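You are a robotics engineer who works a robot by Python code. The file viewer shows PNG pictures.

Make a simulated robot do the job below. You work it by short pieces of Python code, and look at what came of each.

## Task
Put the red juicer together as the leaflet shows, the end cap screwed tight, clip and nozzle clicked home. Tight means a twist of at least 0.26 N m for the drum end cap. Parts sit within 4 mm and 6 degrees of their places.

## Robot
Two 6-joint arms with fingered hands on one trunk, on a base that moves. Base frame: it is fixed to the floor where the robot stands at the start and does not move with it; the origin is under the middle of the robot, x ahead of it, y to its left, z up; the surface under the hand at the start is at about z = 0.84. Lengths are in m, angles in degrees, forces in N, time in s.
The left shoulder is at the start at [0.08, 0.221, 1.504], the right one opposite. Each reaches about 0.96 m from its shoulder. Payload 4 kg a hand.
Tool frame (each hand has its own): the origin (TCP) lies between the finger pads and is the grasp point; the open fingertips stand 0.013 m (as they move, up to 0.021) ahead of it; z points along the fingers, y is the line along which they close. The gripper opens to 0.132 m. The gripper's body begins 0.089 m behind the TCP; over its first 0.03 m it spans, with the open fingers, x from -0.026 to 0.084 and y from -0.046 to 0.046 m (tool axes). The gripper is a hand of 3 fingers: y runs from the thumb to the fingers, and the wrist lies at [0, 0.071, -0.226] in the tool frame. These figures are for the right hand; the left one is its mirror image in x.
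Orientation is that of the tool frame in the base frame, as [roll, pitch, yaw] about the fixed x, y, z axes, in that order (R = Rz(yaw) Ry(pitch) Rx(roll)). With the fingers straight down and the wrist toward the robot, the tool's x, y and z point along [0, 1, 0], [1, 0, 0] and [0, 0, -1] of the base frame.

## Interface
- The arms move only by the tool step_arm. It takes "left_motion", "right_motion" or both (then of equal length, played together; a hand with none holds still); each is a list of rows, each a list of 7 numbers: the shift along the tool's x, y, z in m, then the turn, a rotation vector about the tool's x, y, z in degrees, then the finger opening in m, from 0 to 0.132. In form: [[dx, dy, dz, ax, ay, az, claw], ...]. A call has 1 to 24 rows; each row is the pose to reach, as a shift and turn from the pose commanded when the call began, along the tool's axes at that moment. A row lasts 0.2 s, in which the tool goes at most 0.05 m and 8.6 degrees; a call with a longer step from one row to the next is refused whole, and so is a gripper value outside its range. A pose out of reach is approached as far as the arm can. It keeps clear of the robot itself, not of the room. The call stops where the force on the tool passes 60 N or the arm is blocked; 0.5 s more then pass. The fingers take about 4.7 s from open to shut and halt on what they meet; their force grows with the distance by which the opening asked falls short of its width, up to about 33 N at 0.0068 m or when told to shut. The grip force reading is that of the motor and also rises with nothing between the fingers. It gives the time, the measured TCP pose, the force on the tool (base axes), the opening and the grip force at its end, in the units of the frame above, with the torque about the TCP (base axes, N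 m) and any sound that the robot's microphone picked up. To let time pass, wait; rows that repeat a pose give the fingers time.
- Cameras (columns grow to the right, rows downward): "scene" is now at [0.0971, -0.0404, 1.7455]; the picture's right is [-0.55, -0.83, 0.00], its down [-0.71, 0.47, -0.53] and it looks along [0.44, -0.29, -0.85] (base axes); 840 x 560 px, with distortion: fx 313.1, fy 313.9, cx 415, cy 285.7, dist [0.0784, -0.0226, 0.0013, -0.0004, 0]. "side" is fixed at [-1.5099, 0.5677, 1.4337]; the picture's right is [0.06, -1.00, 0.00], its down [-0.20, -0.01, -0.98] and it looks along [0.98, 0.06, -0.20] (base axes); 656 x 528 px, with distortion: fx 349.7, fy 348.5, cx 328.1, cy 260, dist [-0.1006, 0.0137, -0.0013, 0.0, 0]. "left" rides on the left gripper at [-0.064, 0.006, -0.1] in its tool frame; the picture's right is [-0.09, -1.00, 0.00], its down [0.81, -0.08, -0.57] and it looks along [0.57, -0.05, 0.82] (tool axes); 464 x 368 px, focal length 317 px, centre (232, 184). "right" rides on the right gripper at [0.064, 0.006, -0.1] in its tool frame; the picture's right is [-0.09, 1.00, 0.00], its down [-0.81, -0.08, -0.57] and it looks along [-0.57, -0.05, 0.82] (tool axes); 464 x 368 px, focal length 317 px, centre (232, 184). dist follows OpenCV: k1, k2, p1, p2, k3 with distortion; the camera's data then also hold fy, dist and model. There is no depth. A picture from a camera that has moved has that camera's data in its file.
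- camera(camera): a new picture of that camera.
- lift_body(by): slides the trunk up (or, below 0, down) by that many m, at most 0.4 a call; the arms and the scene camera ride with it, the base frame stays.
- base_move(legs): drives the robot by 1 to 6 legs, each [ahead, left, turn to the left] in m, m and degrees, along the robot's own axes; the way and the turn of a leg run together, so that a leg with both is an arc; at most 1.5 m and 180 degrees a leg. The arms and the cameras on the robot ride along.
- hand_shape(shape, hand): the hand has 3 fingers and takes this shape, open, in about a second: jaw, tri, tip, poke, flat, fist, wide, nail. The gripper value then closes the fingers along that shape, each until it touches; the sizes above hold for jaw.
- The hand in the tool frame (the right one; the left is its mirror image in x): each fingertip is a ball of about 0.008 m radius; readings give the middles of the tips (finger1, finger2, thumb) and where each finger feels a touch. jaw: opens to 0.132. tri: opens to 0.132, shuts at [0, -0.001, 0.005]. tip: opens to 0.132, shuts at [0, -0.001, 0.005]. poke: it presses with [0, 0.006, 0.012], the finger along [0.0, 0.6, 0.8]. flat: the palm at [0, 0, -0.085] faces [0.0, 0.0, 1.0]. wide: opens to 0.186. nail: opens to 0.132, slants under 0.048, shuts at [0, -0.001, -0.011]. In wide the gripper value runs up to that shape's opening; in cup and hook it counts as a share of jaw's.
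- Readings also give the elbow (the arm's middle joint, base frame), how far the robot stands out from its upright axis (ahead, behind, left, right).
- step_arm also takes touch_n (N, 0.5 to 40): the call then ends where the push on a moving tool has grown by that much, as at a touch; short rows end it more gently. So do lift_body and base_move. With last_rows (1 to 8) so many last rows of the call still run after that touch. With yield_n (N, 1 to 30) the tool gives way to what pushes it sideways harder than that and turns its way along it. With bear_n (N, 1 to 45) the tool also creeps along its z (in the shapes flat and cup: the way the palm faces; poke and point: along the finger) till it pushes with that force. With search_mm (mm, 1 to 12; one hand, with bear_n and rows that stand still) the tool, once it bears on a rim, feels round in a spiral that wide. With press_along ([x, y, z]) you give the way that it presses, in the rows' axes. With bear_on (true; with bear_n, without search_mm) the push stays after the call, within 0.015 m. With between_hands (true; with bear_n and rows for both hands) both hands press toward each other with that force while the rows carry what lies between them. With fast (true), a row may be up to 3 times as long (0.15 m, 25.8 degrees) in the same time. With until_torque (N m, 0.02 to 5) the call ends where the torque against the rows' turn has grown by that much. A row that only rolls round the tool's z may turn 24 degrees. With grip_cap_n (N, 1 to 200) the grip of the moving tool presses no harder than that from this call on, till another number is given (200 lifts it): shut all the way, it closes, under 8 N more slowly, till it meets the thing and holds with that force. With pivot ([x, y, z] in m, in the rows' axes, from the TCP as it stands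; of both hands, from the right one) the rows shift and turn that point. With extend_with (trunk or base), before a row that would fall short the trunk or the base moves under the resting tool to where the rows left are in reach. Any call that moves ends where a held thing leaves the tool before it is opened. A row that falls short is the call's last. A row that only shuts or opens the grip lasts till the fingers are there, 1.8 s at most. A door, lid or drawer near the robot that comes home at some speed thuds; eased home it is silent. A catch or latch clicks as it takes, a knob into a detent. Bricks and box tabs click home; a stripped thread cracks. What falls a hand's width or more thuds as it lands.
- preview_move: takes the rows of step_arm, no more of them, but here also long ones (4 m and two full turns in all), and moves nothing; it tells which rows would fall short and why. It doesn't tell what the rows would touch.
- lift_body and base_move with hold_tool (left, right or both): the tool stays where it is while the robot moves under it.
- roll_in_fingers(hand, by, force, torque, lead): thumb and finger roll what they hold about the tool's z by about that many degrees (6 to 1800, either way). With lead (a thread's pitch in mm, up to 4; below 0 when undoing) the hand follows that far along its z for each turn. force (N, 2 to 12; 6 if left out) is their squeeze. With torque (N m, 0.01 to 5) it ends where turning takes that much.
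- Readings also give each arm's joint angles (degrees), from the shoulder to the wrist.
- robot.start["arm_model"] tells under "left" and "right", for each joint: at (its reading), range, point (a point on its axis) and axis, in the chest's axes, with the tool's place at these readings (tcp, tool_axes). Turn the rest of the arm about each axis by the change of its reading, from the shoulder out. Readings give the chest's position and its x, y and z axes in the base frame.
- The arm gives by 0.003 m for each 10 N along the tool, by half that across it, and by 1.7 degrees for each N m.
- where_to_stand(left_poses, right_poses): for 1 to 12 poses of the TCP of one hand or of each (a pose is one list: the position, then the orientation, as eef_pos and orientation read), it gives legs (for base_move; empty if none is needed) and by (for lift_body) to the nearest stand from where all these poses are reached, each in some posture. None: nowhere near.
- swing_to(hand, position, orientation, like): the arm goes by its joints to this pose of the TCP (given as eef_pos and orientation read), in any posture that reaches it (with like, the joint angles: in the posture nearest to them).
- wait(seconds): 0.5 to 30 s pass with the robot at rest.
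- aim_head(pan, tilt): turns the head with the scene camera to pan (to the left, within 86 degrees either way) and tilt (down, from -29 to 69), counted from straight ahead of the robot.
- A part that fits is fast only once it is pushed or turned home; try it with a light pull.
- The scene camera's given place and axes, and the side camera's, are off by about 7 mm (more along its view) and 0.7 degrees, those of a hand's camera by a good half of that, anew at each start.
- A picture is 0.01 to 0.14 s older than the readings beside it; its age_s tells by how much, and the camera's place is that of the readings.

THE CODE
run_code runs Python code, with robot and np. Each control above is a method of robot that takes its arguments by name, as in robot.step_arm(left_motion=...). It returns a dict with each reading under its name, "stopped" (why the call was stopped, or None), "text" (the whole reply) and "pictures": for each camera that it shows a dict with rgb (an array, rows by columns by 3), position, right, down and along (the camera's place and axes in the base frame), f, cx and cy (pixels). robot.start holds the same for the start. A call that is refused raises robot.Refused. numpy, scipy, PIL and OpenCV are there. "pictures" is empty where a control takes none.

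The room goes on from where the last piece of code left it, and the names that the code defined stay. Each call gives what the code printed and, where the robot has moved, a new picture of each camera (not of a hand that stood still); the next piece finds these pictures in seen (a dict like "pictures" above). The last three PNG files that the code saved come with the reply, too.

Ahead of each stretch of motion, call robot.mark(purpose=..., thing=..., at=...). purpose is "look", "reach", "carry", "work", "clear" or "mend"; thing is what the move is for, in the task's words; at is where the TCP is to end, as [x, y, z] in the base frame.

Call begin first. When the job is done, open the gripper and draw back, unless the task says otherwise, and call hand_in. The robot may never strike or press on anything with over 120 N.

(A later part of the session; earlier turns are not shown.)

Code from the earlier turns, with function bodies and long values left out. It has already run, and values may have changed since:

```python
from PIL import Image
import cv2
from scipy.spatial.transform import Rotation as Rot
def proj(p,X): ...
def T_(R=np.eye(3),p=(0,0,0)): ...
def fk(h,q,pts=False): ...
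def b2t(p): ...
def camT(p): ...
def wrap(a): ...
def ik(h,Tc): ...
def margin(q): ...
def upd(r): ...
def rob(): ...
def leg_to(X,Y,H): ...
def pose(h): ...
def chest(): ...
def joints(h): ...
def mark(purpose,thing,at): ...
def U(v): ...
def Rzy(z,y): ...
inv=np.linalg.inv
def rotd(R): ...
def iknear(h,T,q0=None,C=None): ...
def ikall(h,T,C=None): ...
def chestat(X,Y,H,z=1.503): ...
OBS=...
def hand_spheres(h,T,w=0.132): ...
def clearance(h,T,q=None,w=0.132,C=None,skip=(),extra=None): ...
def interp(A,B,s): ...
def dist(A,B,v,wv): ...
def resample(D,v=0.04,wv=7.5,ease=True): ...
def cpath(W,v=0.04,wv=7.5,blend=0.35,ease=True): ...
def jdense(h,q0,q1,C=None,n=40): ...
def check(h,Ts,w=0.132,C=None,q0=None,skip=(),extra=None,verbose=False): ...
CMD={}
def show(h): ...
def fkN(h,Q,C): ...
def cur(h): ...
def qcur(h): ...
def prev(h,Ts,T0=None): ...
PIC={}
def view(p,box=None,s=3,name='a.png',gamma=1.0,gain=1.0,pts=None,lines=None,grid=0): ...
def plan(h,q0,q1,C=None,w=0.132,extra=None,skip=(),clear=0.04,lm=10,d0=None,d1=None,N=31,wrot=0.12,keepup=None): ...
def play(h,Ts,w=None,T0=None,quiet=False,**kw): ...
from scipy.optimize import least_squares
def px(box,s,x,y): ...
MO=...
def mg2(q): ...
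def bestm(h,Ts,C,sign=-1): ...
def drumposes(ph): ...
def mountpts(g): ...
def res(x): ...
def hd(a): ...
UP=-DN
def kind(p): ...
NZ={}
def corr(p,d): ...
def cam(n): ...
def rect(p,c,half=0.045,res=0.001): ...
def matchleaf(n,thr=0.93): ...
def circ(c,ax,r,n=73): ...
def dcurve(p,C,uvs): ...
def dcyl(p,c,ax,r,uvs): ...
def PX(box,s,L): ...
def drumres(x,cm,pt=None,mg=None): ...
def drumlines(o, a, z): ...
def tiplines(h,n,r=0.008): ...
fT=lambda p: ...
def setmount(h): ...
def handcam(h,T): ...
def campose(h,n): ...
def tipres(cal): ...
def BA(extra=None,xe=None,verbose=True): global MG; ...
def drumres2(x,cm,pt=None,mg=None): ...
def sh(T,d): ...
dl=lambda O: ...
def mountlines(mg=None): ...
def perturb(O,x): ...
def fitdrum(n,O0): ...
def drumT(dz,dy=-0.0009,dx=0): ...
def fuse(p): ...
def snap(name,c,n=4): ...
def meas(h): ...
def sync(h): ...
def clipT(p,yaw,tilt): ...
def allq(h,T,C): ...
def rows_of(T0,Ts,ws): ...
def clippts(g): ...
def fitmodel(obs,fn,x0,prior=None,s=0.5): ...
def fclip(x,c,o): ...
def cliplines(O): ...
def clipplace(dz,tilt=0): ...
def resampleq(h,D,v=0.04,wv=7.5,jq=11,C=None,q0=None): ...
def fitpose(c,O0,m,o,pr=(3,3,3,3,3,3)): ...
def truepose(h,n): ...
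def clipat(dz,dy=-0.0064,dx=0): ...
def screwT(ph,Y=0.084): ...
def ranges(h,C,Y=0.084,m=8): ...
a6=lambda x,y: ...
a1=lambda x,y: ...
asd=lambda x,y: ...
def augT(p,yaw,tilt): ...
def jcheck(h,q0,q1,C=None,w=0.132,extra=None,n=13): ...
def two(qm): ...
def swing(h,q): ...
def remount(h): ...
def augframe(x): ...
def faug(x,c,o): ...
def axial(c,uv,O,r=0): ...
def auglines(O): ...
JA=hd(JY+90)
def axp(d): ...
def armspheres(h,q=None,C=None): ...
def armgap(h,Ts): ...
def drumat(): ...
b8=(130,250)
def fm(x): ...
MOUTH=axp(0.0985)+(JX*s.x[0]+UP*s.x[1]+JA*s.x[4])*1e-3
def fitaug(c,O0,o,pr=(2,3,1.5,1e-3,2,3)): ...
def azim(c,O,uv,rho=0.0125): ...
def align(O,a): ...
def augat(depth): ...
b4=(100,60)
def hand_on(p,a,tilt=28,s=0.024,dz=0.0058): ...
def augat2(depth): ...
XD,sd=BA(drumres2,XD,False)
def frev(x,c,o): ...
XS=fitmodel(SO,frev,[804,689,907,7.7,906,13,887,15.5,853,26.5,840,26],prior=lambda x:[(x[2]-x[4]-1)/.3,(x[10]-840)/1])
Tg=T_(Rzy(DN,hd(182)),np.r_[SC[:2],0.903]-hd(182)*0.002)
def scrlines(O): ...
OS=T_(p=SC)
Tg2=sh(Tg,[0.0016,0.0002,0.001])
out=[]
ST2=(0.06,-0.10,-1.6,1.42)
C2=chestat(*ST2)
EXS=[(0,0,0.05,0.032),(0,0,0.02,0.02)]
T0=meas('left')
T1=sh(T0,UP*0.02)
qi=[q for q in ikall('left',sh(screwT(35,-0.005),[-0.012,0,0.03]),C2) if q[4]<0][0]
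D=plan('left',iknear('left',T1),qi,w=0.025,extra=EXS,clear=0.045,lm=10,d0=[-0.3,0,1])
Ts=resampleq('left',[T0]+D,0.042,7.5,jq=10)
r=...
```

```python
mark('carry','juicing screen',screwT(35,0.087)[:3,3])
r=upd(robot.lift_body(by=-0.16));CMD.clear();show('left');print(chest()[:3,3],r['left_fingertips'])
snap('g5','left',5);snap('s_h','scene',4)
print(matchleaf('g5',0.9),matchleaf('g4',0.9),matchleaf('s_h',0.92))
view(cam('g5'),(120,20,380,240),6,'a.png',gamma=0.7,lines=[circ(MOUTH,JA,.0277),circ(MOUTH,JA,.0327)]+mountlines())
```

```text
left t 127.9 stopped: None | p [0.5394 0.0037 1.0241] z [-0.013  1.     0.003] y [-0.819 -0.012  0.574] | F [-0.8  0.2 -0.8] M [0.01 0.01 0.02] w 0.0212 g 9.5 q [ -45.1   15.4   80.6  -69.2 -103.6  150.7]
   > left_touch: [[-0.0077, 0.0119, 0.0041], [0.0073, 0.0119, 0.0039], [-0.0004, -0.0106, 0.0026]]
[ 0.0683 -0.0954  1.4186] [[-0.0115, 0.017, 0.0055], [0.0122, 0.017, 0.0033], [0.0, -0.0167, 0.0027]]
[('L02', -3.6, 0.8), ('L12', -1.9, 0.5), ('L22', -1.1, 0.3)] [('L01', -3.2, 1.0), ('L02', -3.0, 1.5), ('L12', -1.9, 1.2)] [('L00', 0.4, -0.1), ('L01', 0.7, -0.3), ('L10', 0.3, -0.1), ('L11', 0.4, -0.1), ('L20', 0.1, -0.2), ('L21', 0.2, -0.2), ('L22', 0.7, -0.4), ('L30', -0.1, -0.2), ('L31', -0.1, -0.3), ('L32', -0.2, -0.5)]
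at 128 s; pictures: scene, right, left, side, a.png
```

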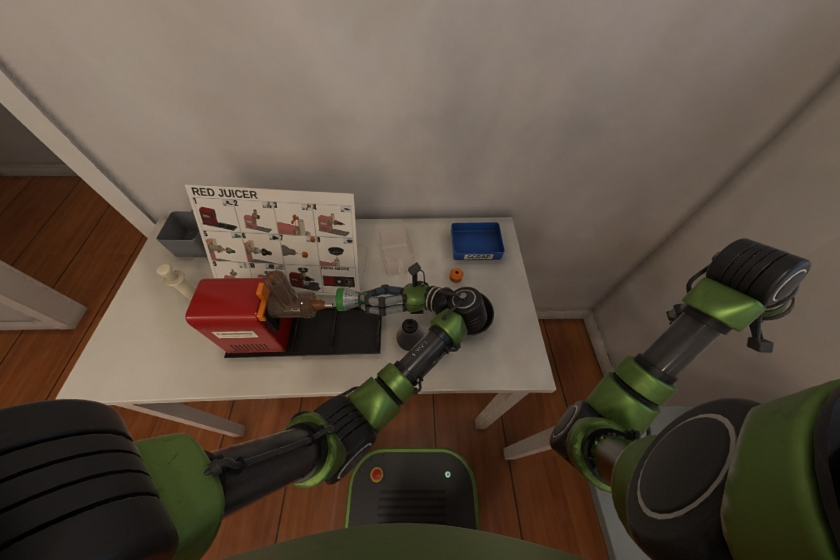

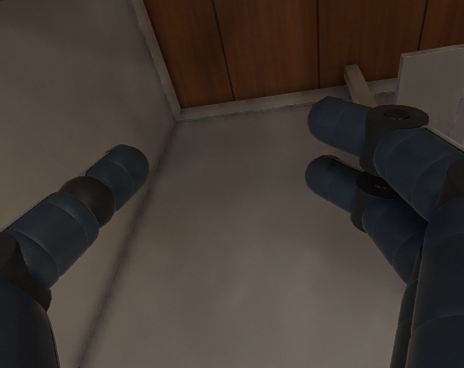

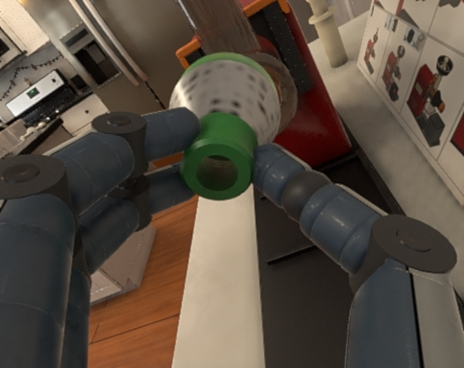

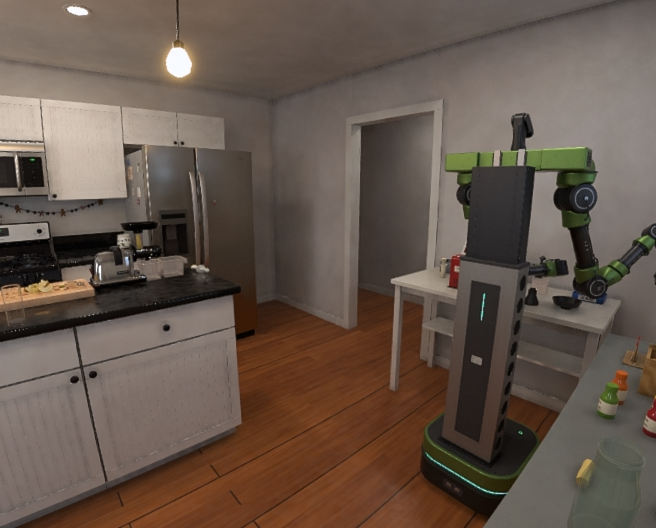

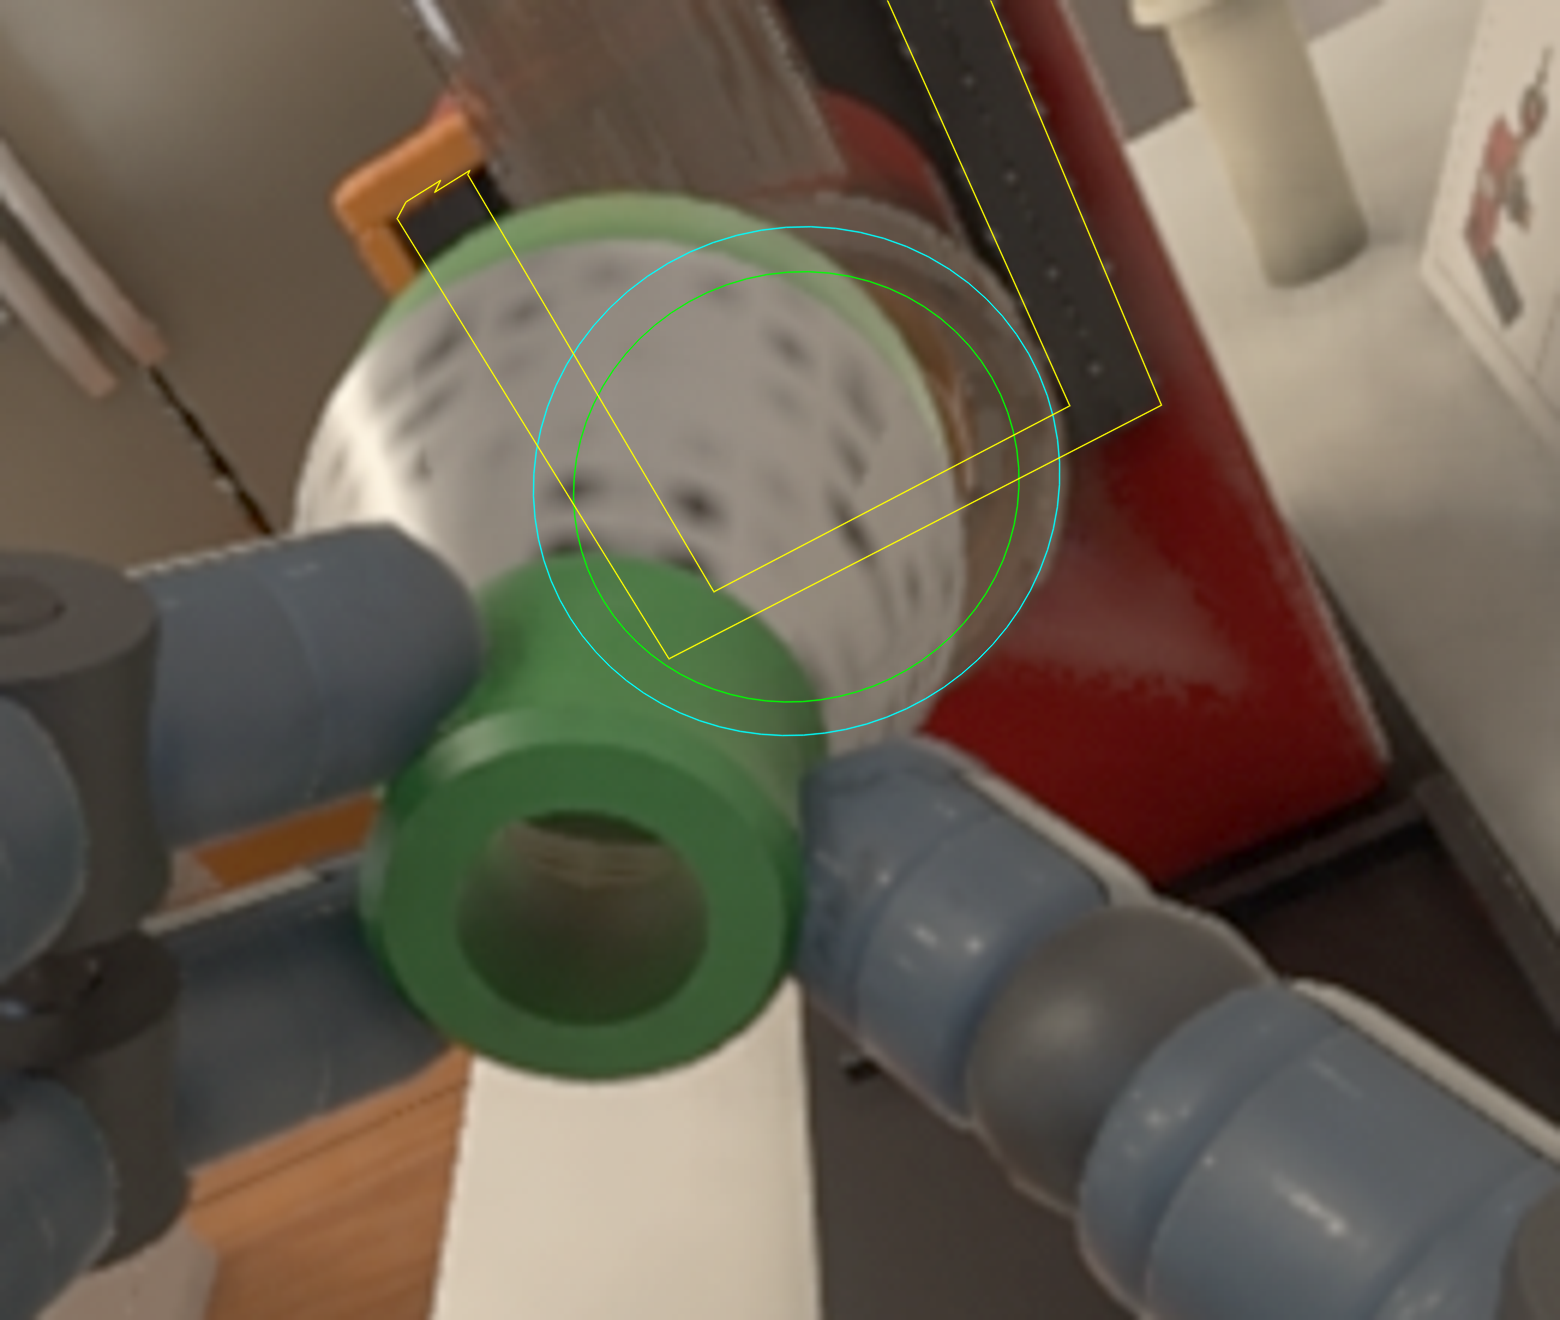

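```python
bs=(120,20)
MO['g5']={k:px(bs,6,*v) for k,v in dict(fbo=(1168,400),nof=(396,220)).items()}
MO['a14']={k:px((0,0),2,*v) for k,v in dict(nbo=(549,573),nfl=(512,563)).items()}
MO['a13']={k:px(b4,4,*v) for k,v in dict(nbo=(838,950),nfl=(741,947)).items()}
MO['a10']={'nbo':px(b8,8,1200,748)}
XD,sd=BA(drumres2,XD,False);print(NZ['g5'],NZ['a10'])
def fmouth(x,c,o):
    p=x[:3]*1e-3;R=[]
    if 'in' in o: R.append(dcurve(c,circ(p,JA,x[3]*1e-3),o['in']))
    if 'out' in o: R.append(dcurve(c,circ(p,JA,x[4]*1e-3),o['out']))
    if 'back' in o: R.append(dcurve(c,circ(p+JA*x[5]*1e-3,JA,x[4]*1e-3),o['back']))
    return np.concatenate(R)
MOB={'a10':{'in':PX(b8,8,[(310,686),(381,756),(620,829),(783,815),(885,766),(965,683),(1005,605)]),'out':PX(b8,8,[(170,500),(1102,490),(200,355),(1055,330)])},
'a13':{'in':PX(b4,4,[(203,620),(300,715),(500,764),(650,730),(742,630)])},
'g5':{'out':PX(bs,6,[(1068,480),(1048,580),(990,660)]),'back':PX(bs,6,[(830,192),(940,228),(1010,295)])}}
XM=fitmodel(MOB,fmouth,[542,133,994,27.7,32.7,15],prior=lambda x:[(x[1]-133.8)/.7,(x[3]-27.7)/.3,(x[4]-32.7)/.3,(x[5]-15)/1]);MOUTH=XM[:3]*1e-3;print(MOUTH,axp(.0985))
def fitrev(c,O0,prof,o,pr=(3,3,3,5,5,1e-3)):
    def f(x):
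        O=perturb(O0,x);return np.r_[x/np.array(pr),np.concatenate([dcurve(c,circ(O[:3,3]+O[:3,2]*prof[k][0],O[:3,2],prof[k][1]),v) for k,v in o.items()])/.5]
    s=least_squares(f,np.zeros(6),loss='soft_l1',f_scale=2);print(s.x.round(2),(s.fun[6:]*.5).round(1));return perturb(O0,s.x)
SP=[((XS[2+2*k]-XS[10])*1e-3,XS[3+2*k]*1e-3) for k in range(5)]
GS=inv(campose('left','g3'))@OS
O5=fitrev(cam('g5'),truepose('left','g5')@GS,SP,{0:PX(bs,6,[(457,918),(583,811),(709,920),(583,1026),(490,845),(675,992)]),1:PX(bs,6,[(590,1081),(372,950),(450,1038),(740,1030)]),2:PX(bs,6,[(600,551),(500,580),(730,580),(815,690)]),3:PX(bs,6,[(640,238),(297,520),(965,560),(345,385),(930,720)]),4:PX(bs,6,[(640,192),(480,235),(800,238)])})
GS=inv(truepose('left','g5'))@O5;print(GS,O5[:3,3],O5[:3,2])
```

```text
scene [ 3.78  2.33  0.74  0.23  0.31 -0.12] +- [1.47 1.82 1.19 0.11 0.09 0.06]
right [ 1.82  1.7   5.32 -0.04 -0.14  0.46] +- [0.25 0.24 0.37 0.05 0.05 0.06]
left [ 3.45  1.68  1.02  0.02  0.09 -0.16] +- [0.3  0.31 0.46 0.07 0.07 0.08]
mount [ 0.5429  0.2324  0.995   0.2973  0.0407  0.0475  0.034   0.0111  0.0082  0.0394 -0.0405 -0.048 ] +- [0.0002 0.0004 0.0004 0.1075]
[-0.3041  0.1521 -0.1121  0.0112  0.0284  0.0472] [-0.7524 -0.0721  0.4065  0.0316 -0.0049 -0.0586]
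[542.63 133.45 993.05  28.13  32.86  15.51] 
+- [0.39 0.56 0.54 0.21 0.17 0.98] max res px 1.1 nz 0.35
[0.5426 0.1334 0.993 ] [0.5438 0.1338 0.9946]
[ 2.65 -0.54  0.91 -0.65 -2.58 -0.  ] [-0.  -0.2  0.1  0.5 -0.6 -0.1 -0.8  0.8 -0.3 -0.8  0.4 -1.2  1.7 -0.4 -0.8  0.7 -0.2 -0.1  1.6  0.3  0.1  0.3]
[[ 0.0336 -0.9994 -0.0125  0.0005]
 [-0.9987 -0.0341  0.0388 -0.0005]
 [-0.0392  0.0112 -0.9992  0.0615]
 [ 0.      0.      0.      1.    ]] [0.5391 0.0649 1.0234] [-0.0122 -0.9995  0.0303]
at 128 s; pictures: none, as the robot has not moved
```

```python
AXD=U([0.0,1,0.016])
def alignz(O,z):
    v=np.cross(O[:3,2],z);return Rot.from_rotvec(U(v)*np.arcsin(np.linalg.norm(v))).as_matrix()@O[:3,:3]
RS=alignz(O5,-AXD)
def scrat(depth): return T_(RS,MOUTH+AXD*depth)@inv(GS)
CMD['left']=truepose('left','g5')
Ts=cpath([cur('left'),scrat(-0.055),scrat(-0.006)],v=0.014,wv=2,blend=0.3);check('left',Ts+[scrat(0.016)],w=0.022)
mark('carry','juicing screen',scrat(0.0155)[:3,3])
r=play('left',Ts);snap('g6','left',4);O=campose('left','g6')@GS;print(O[:3,3]-MOUTH,O[:3,2])
view(cam('g6'),(120,0,380,220),5,'a.png',gamma=0.7,lines=[circ(MOUTH,JA,.0329),circ(MOUTH+AXD*.0155,JA,.0329),scrlines(O)[4],scrlines(O)[0]])
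```

```text
rows 8 margin (12.6, 0) clear (-0.009, 'augtip', 1, 7) max joint step 2.9 end [-37.   8.  82. -71. -95. 151.]
left t 129.7 stopped: None | p [0.5421 0.0666 0.9912] z [-0.024  0.999  0.044] y [-0.818 -0.045  0.573] | F [ 0.5 -0.5 -0.9] M [ 0.01  0.02 -0.02] w 0.0212 g 9.8 q [-39.2   9.7  81.2 -70.4 -97.4 152.1]
   > left_touch: [[-0.0083, 0.0129, 0.0054], [0.0081, 0.0124, 0.0041], [0.0001, -0.0108, 0.0032]]
   > left joints allow a turn about the tool's z of: [40.0, -20.0]
   err [-1.9  0.5  0.6] [-0.25  0.05 -0.01]
[-0.0012 -0.0053  0.0002] [-0.0008 -0.9999 -0.0115]
at 130 s; pictures: scene, left, side, a.png
```

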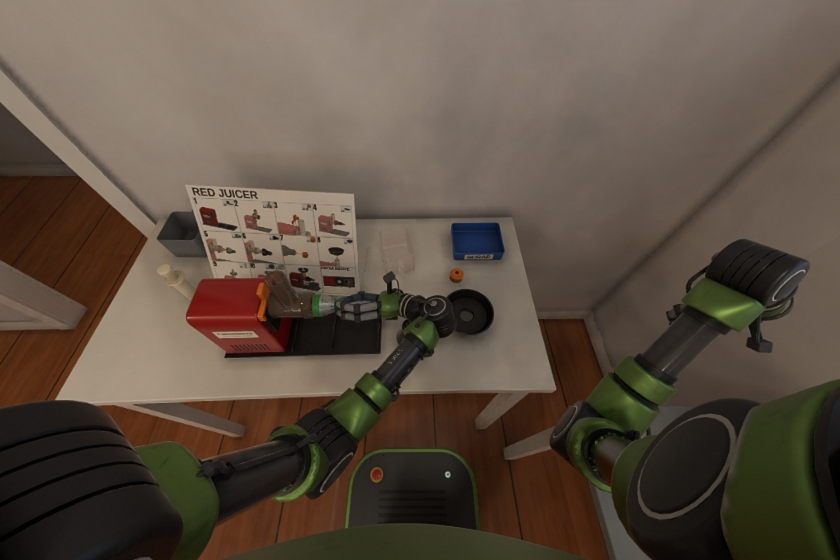

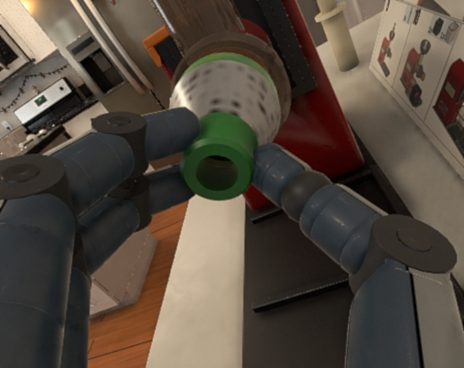

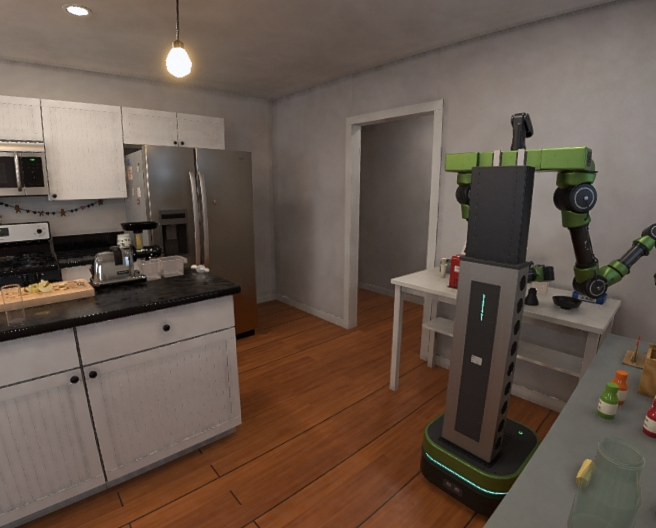

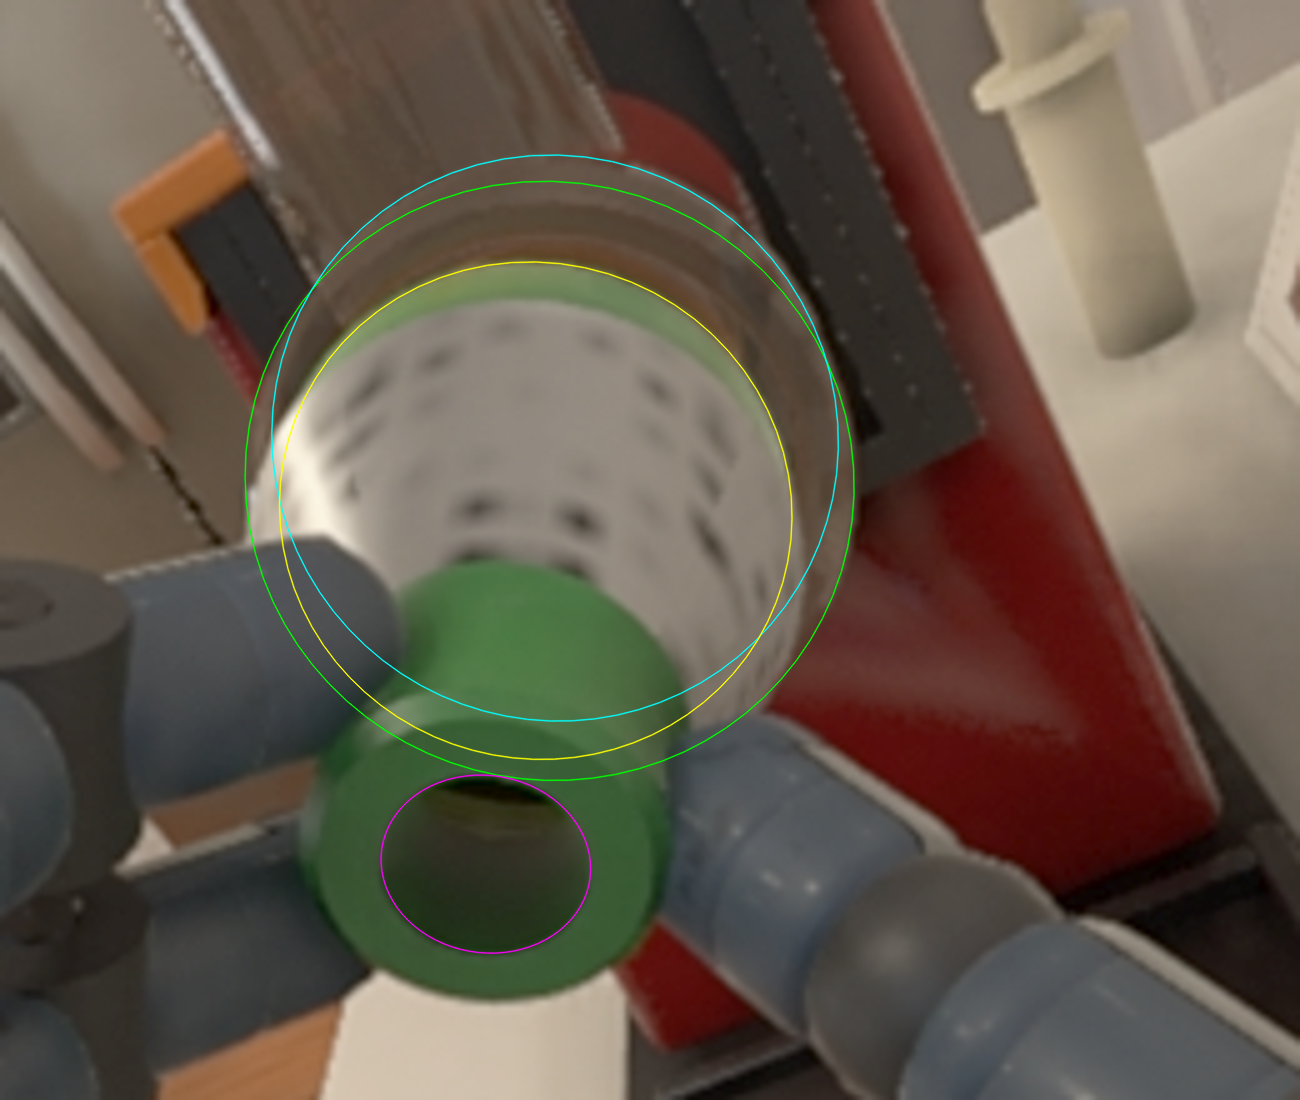

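```python
d=np.array([0.0013,0,-0.0004])
Ts=[sh(scrat(x),d) for x in (-0.004,-0.001,0.002,0.005,0.008,0.011,0.013,0.015,0.017,0.019)]
r=play('left',Ts,touch_n=4);snap('g7','left',4);O=campose('left','g7')@GS;print(O[:3,3]-MOUTH,O[:3,2])
view(cam('g7'),(120,0,380,220),5,'a.png',gamma=0.7,lines=[circ(MOUTH,JA,.0329),circ(MOUTH+AXD*.0155,JA,.0329),scrlines(O)[3],scrlines(O)[0]])
```

```text
left t 132.3 stopped: stopped in row 10 (left hand): the force on the tool changed by as much as was asked; the commanded pose now lies on the row's line, as far along as the tool got | p [0.5452 0.0881 0.9908] z [-0.022  0.999  0.045] y [-0.817 -0.044  0.575] | F [-0.  -1.4  0.5] M [ 0.01 -0.   -0.02] w 0.0196 g 12.5 q [-36.9   7.8  83.3 -70.5 -95.2 151. ]
   > left_touch: [[-0.0086, 0.0114, 0.0047], [0.0078, 0.0124, 0.0042], [0.0001, -0.0114, 0.0024]]
   > left joints allow a turn about the tool's z of: [40.0, -20.0]
   > stopped in row 10 (left hand): the force on the tool changed by as much as was asked; the commanded pose now lies on the row's line, as far along as the tool got
   err [-0.2 -2.9  0.2] [-0.19  0.15 -0.12]
[ 0.0012  0.0162 -0.0009] [-0.0028 -0.9999 -0.0121]
at 132 s; pictures: scene, left, side, a.png
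```

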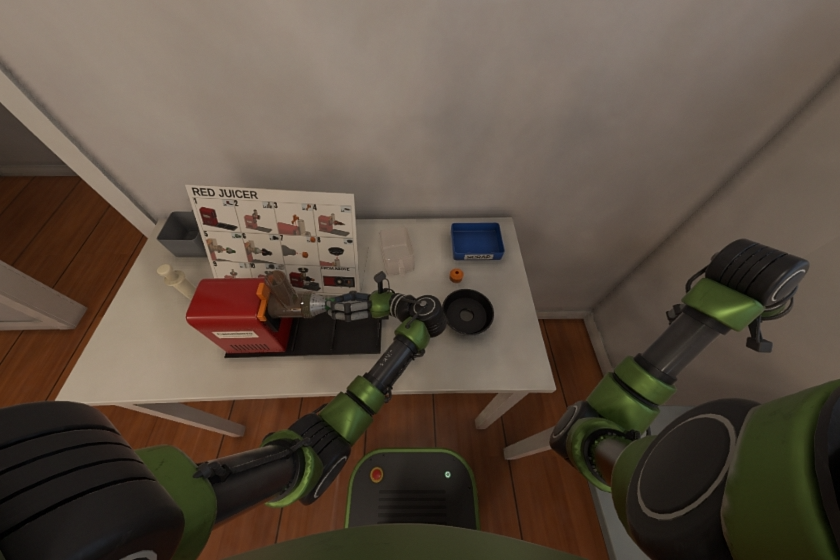

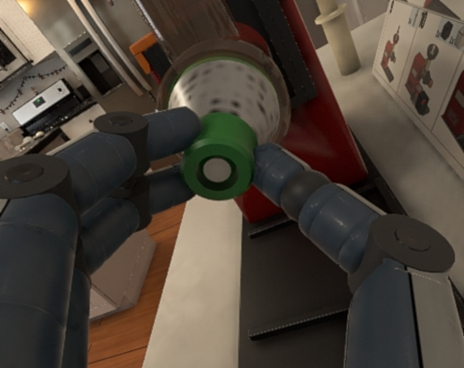

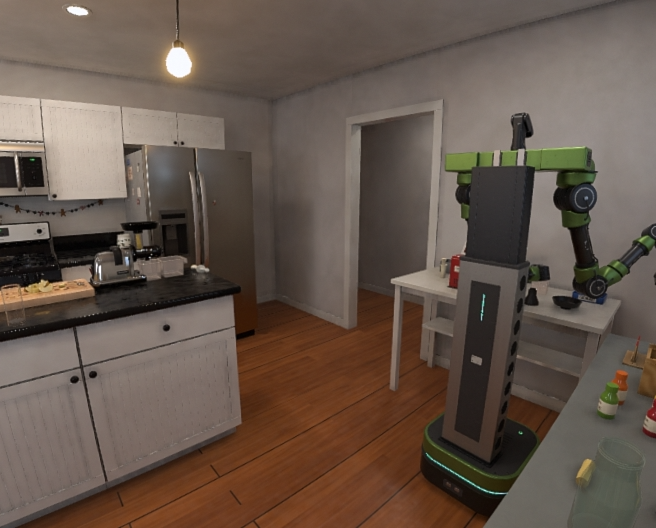

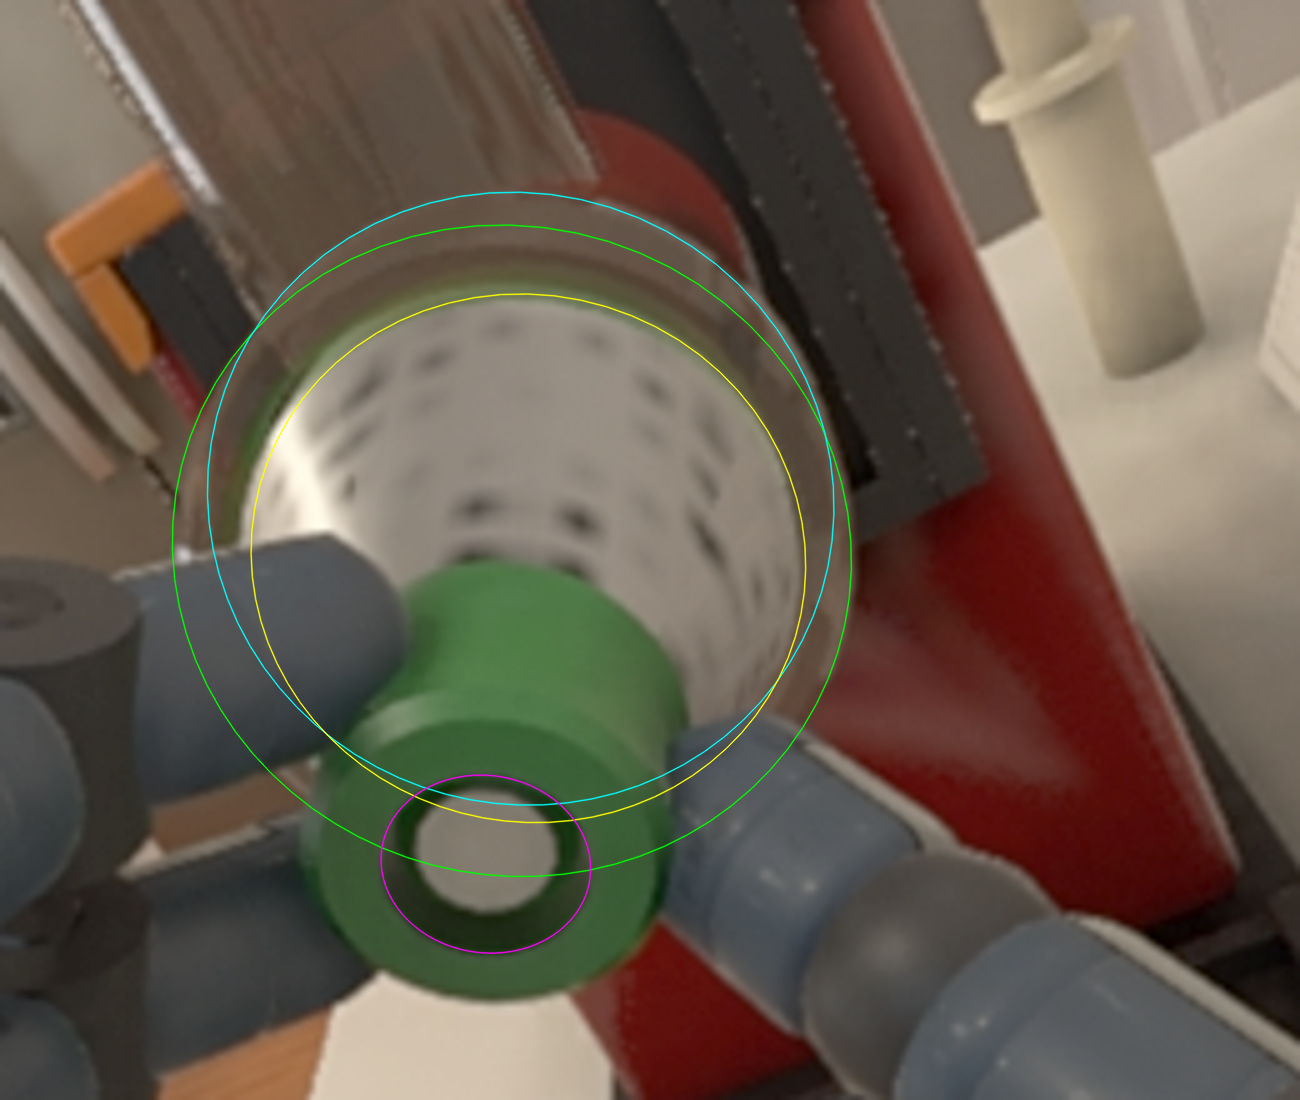

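```python
snap('s_i','scene');view(PIC['s_i'],s=1.6,name='a.png')
view(PIC['leaf'],s=2.5,name='b.png')
snap('r_1','right');view(PIC['r_1'],s=2,name='c.png')
show('left');show('right');print(rob(),chest())
```

```text
left t 132.3 stopped: stopped in row 10 (left hand): the force on the tool changed by as much as was asked; the commanded pose now lies on the row's line, as far along as the tool got | p [0.5452 0.0881 0.9908] z [-0.022  0.999  0.045] y [-0.817 -0.044  0.575] | F [-0.  -1.4  0.5] M [ 0.01 -0.   -0.02] w 0.0196 g 12.5 q [-36.9   7.8  83.3 -70.5 -95.2 151. ]
   > left_touch: [[-0.0086, 0.0114, 0.0047], [0.0078, 0.0124, 0.0042], [0.0001, -0.0114, 0.0024]]
   > left joints allow a turn about the tool's z of: [40.0, -20.0]
   > stopped in row 10 (left hand): the force on the tool changed by as much as was asked; the commanded pose now lies on the row's line, as far along as the tool got
right t 132.3 stopped: stopped in row 10 (left hand): the force on the tool changed by as much as was asked; the commanded pose now lies on the row's line, as far along as the tool got | p [ 0.447  -0.6768  1.0658] z [ 0.121 -0.11  -0.987] y [ 0.1    0.99  -0.098] | F [-0.1  0.2 -0.1] M [ 0.03 -0.01  0.  ] w 0.0584 g 0.1 q [ 42.3  13.1 122.9 149.3  97.9  40. ]
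   > left_touch: [[-0.0086, 0.0114, 0.0047], [0.0078, 0.0124, 0.0042], [0.0001, -0.0114, 0.0024]]
   > left joints allow a turn about the tool's z of: [40.0, -20.0]
   > stopped in row 10 (left hand): the force on the tool changed by as much as was asked; the commanded pose now lies on the row's line, as far along as the tool got
[ 0.0678 -0.0906 -1.2   ] [[ 0.9998  0.018   0.0019  0.0681]
 [-0.018   0.9998 -0.0012 -0.0951]
 [-0.0019  0.0012  1.      1.4187]
 [ 0.      0.      0.      1.    ]]
at 132 s; pictures: a.png, b.png, c.png
```

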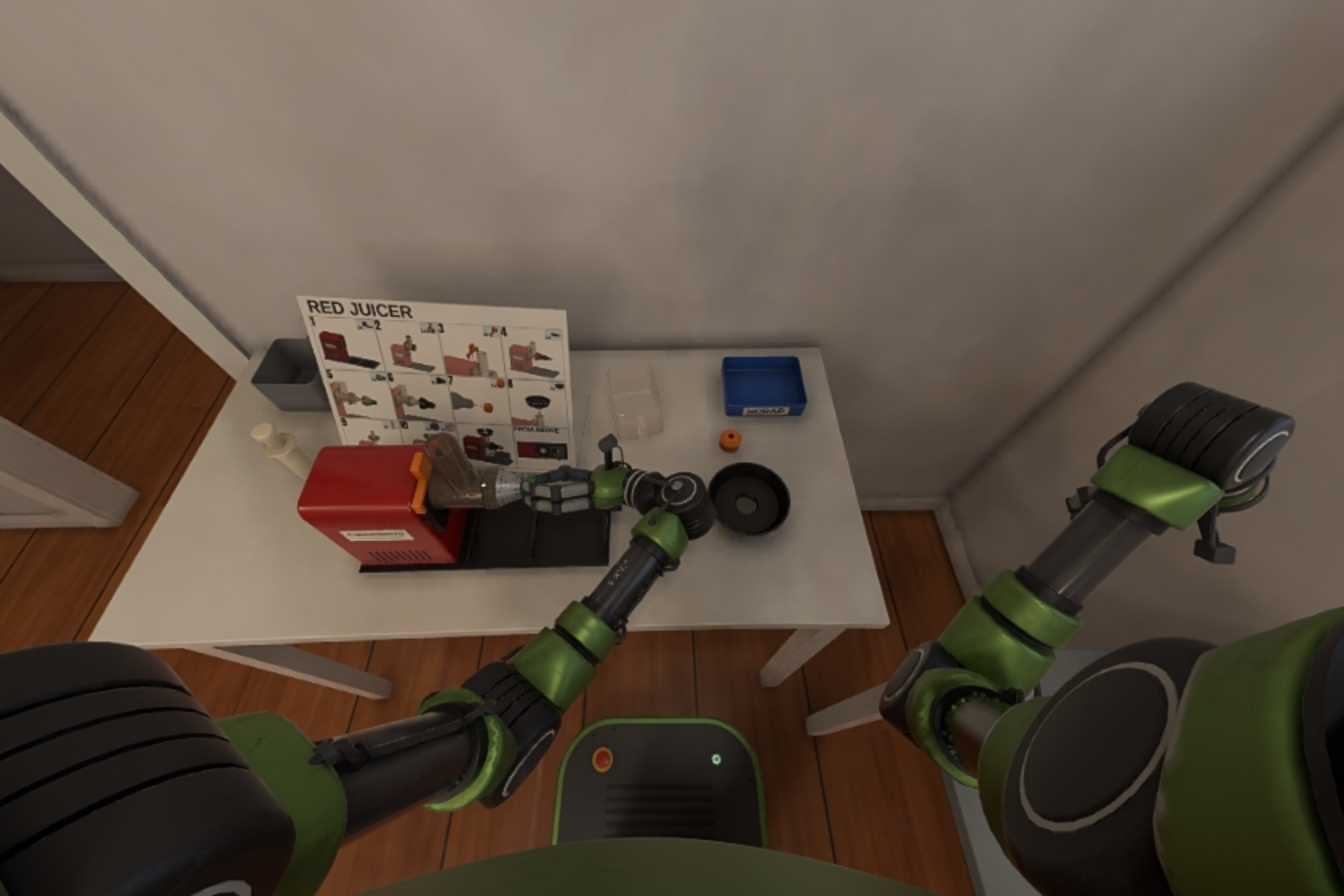

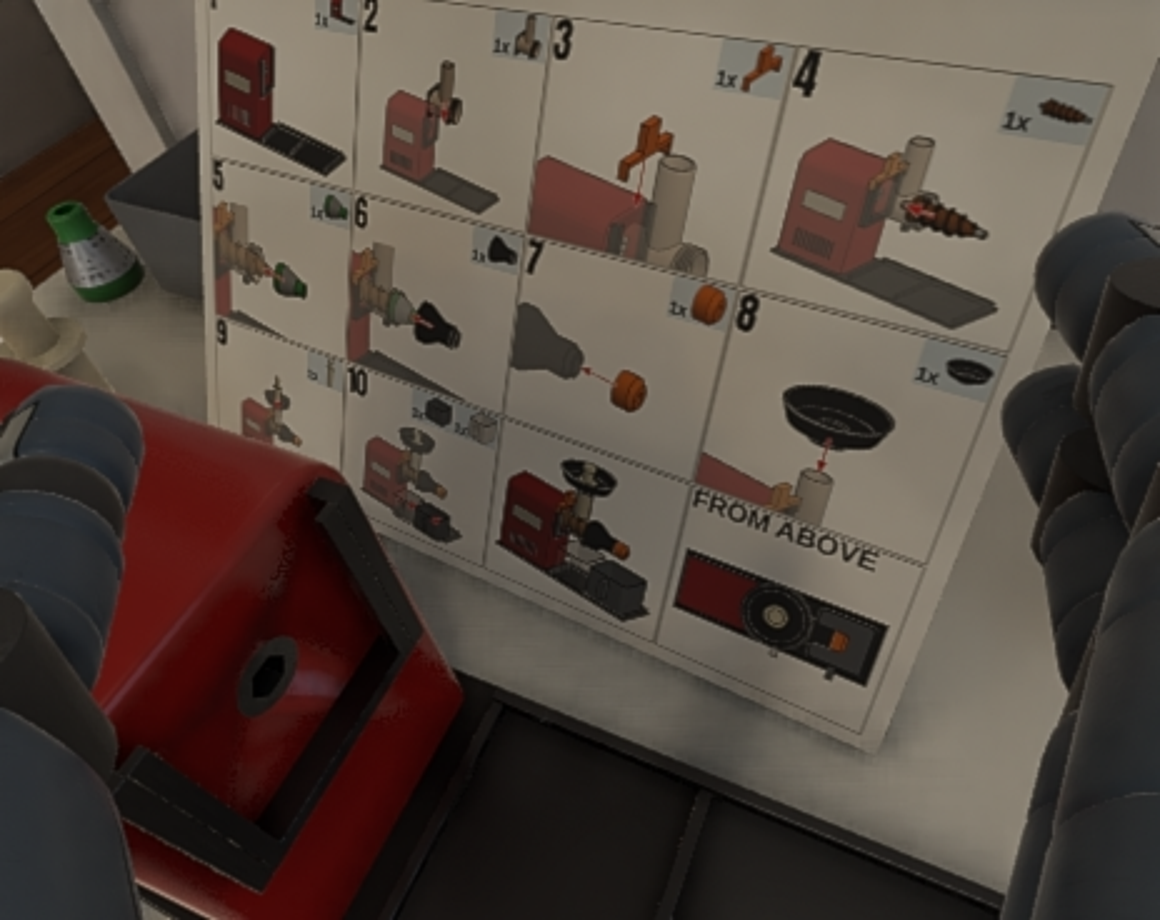

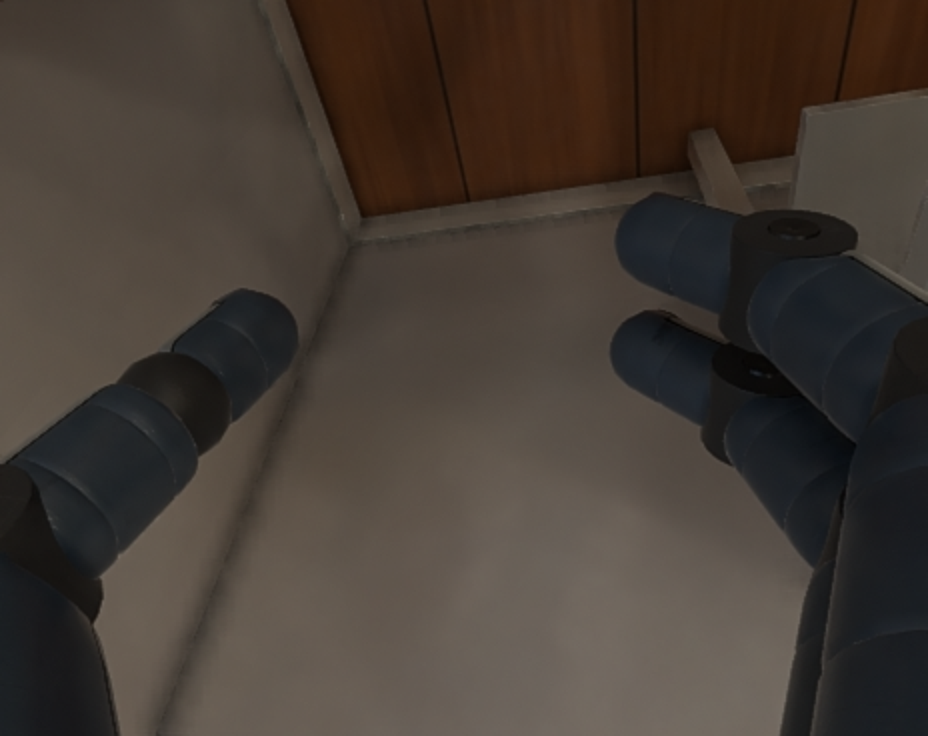

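```python
def where(P,mg=10):
    out=[]
    for n in PIC:
        try: c=cam(n)
        except Exception as e: continue
        d=(np.array(P)-c['position'])@c['along']
        if d<0.02: continue
        uv=proj(c,P)[0];H,W=c['rgb'].shape[:2]
        if mg<uv[0]<W-mg and mg<uv[1]<H-mg: out.append((n,uv.round(0),round(d,3)))
    return out
def sheet(P,R,names=None,name='a.png',sz=300,gamma=0.6,cols=5):
    L=[w for w in where(P,-10) if names is None or w[0] in names];ims=[]
    for n,uv,d in L:
        c=cam(n);r=R*c['f']/d
        im=Image.fromarray((255*(c['rgb']/255.)**gamma).astype(np.uint8)).crop((int(uv[0]-r),int(uv[1]-r),int(uv[0]+r),int(uv[1]+r))).resize((sz,sz),Image.BICUBIC)
        im=np.array(im);cv2.putText(im,f'{n} {d}',(5,20),0,0.6,(0,255,0),1);ims.append(im)
    while len(ims)%cols: ims.append(np.zeros((sz,sz,3),np.uint8))
    Image.fromarray(np.vstack([np.hstack(ims[i:i+cols]) for i in range(0,len(ims),cols)])).save(name)
sheet([0.515,-0.092,0.875],0.07,name='a.png',sz=260,cols=6)
```

```text
at 132 s; pictures: a.png
```

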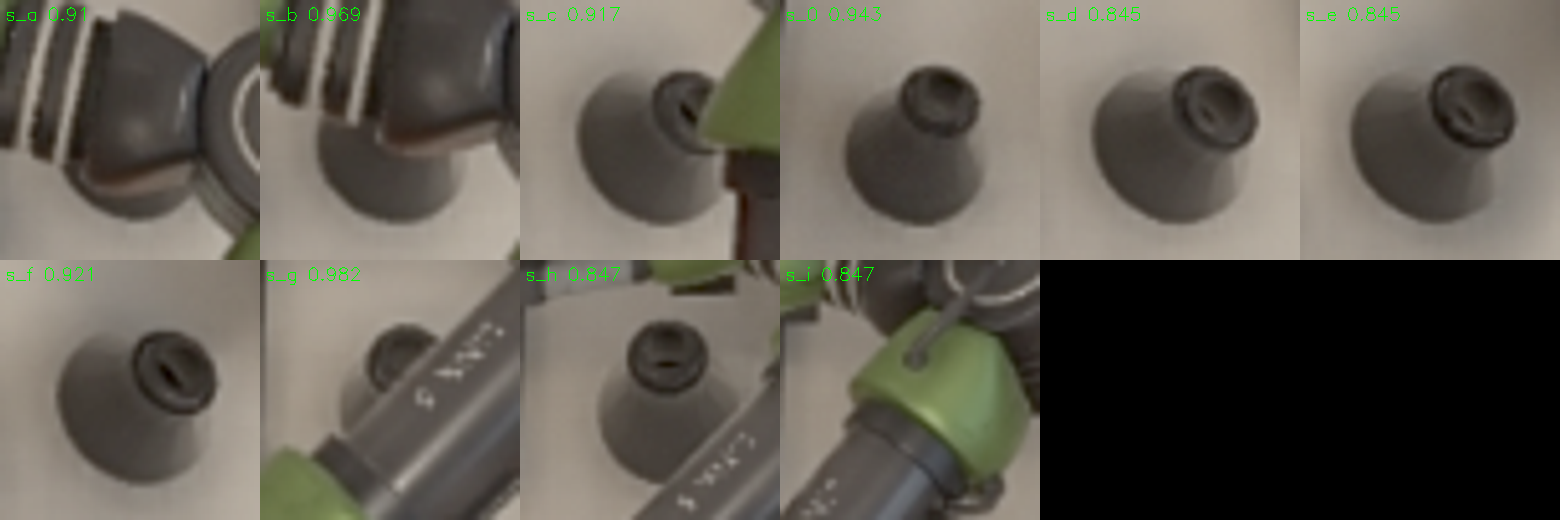

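```python
ims=[]
for n in ['m3','d6','d7','d8','a14','c8']:
    im=(255*(PIC[n]['rgb']/255.)**0.7).astype(np.uint8).copy();cv2.putText(im,n,(5,20),0,0.6,(0,255,0),1);ims.append(im)
Image.fromarray(np.vstack([np.hstack(ims[:3]),np.hstack(ims[3:])])).save('a.png')
view(PIC['leaf'],(130,80,300,190),s=7,name='b.png',gamma=0.6)
p=robot.camera(camera='side')['pictures']['side'];view(p,s=2,name='c.png')
```

```text
at 132 s; pictures: a.png, b.png, c.png
```

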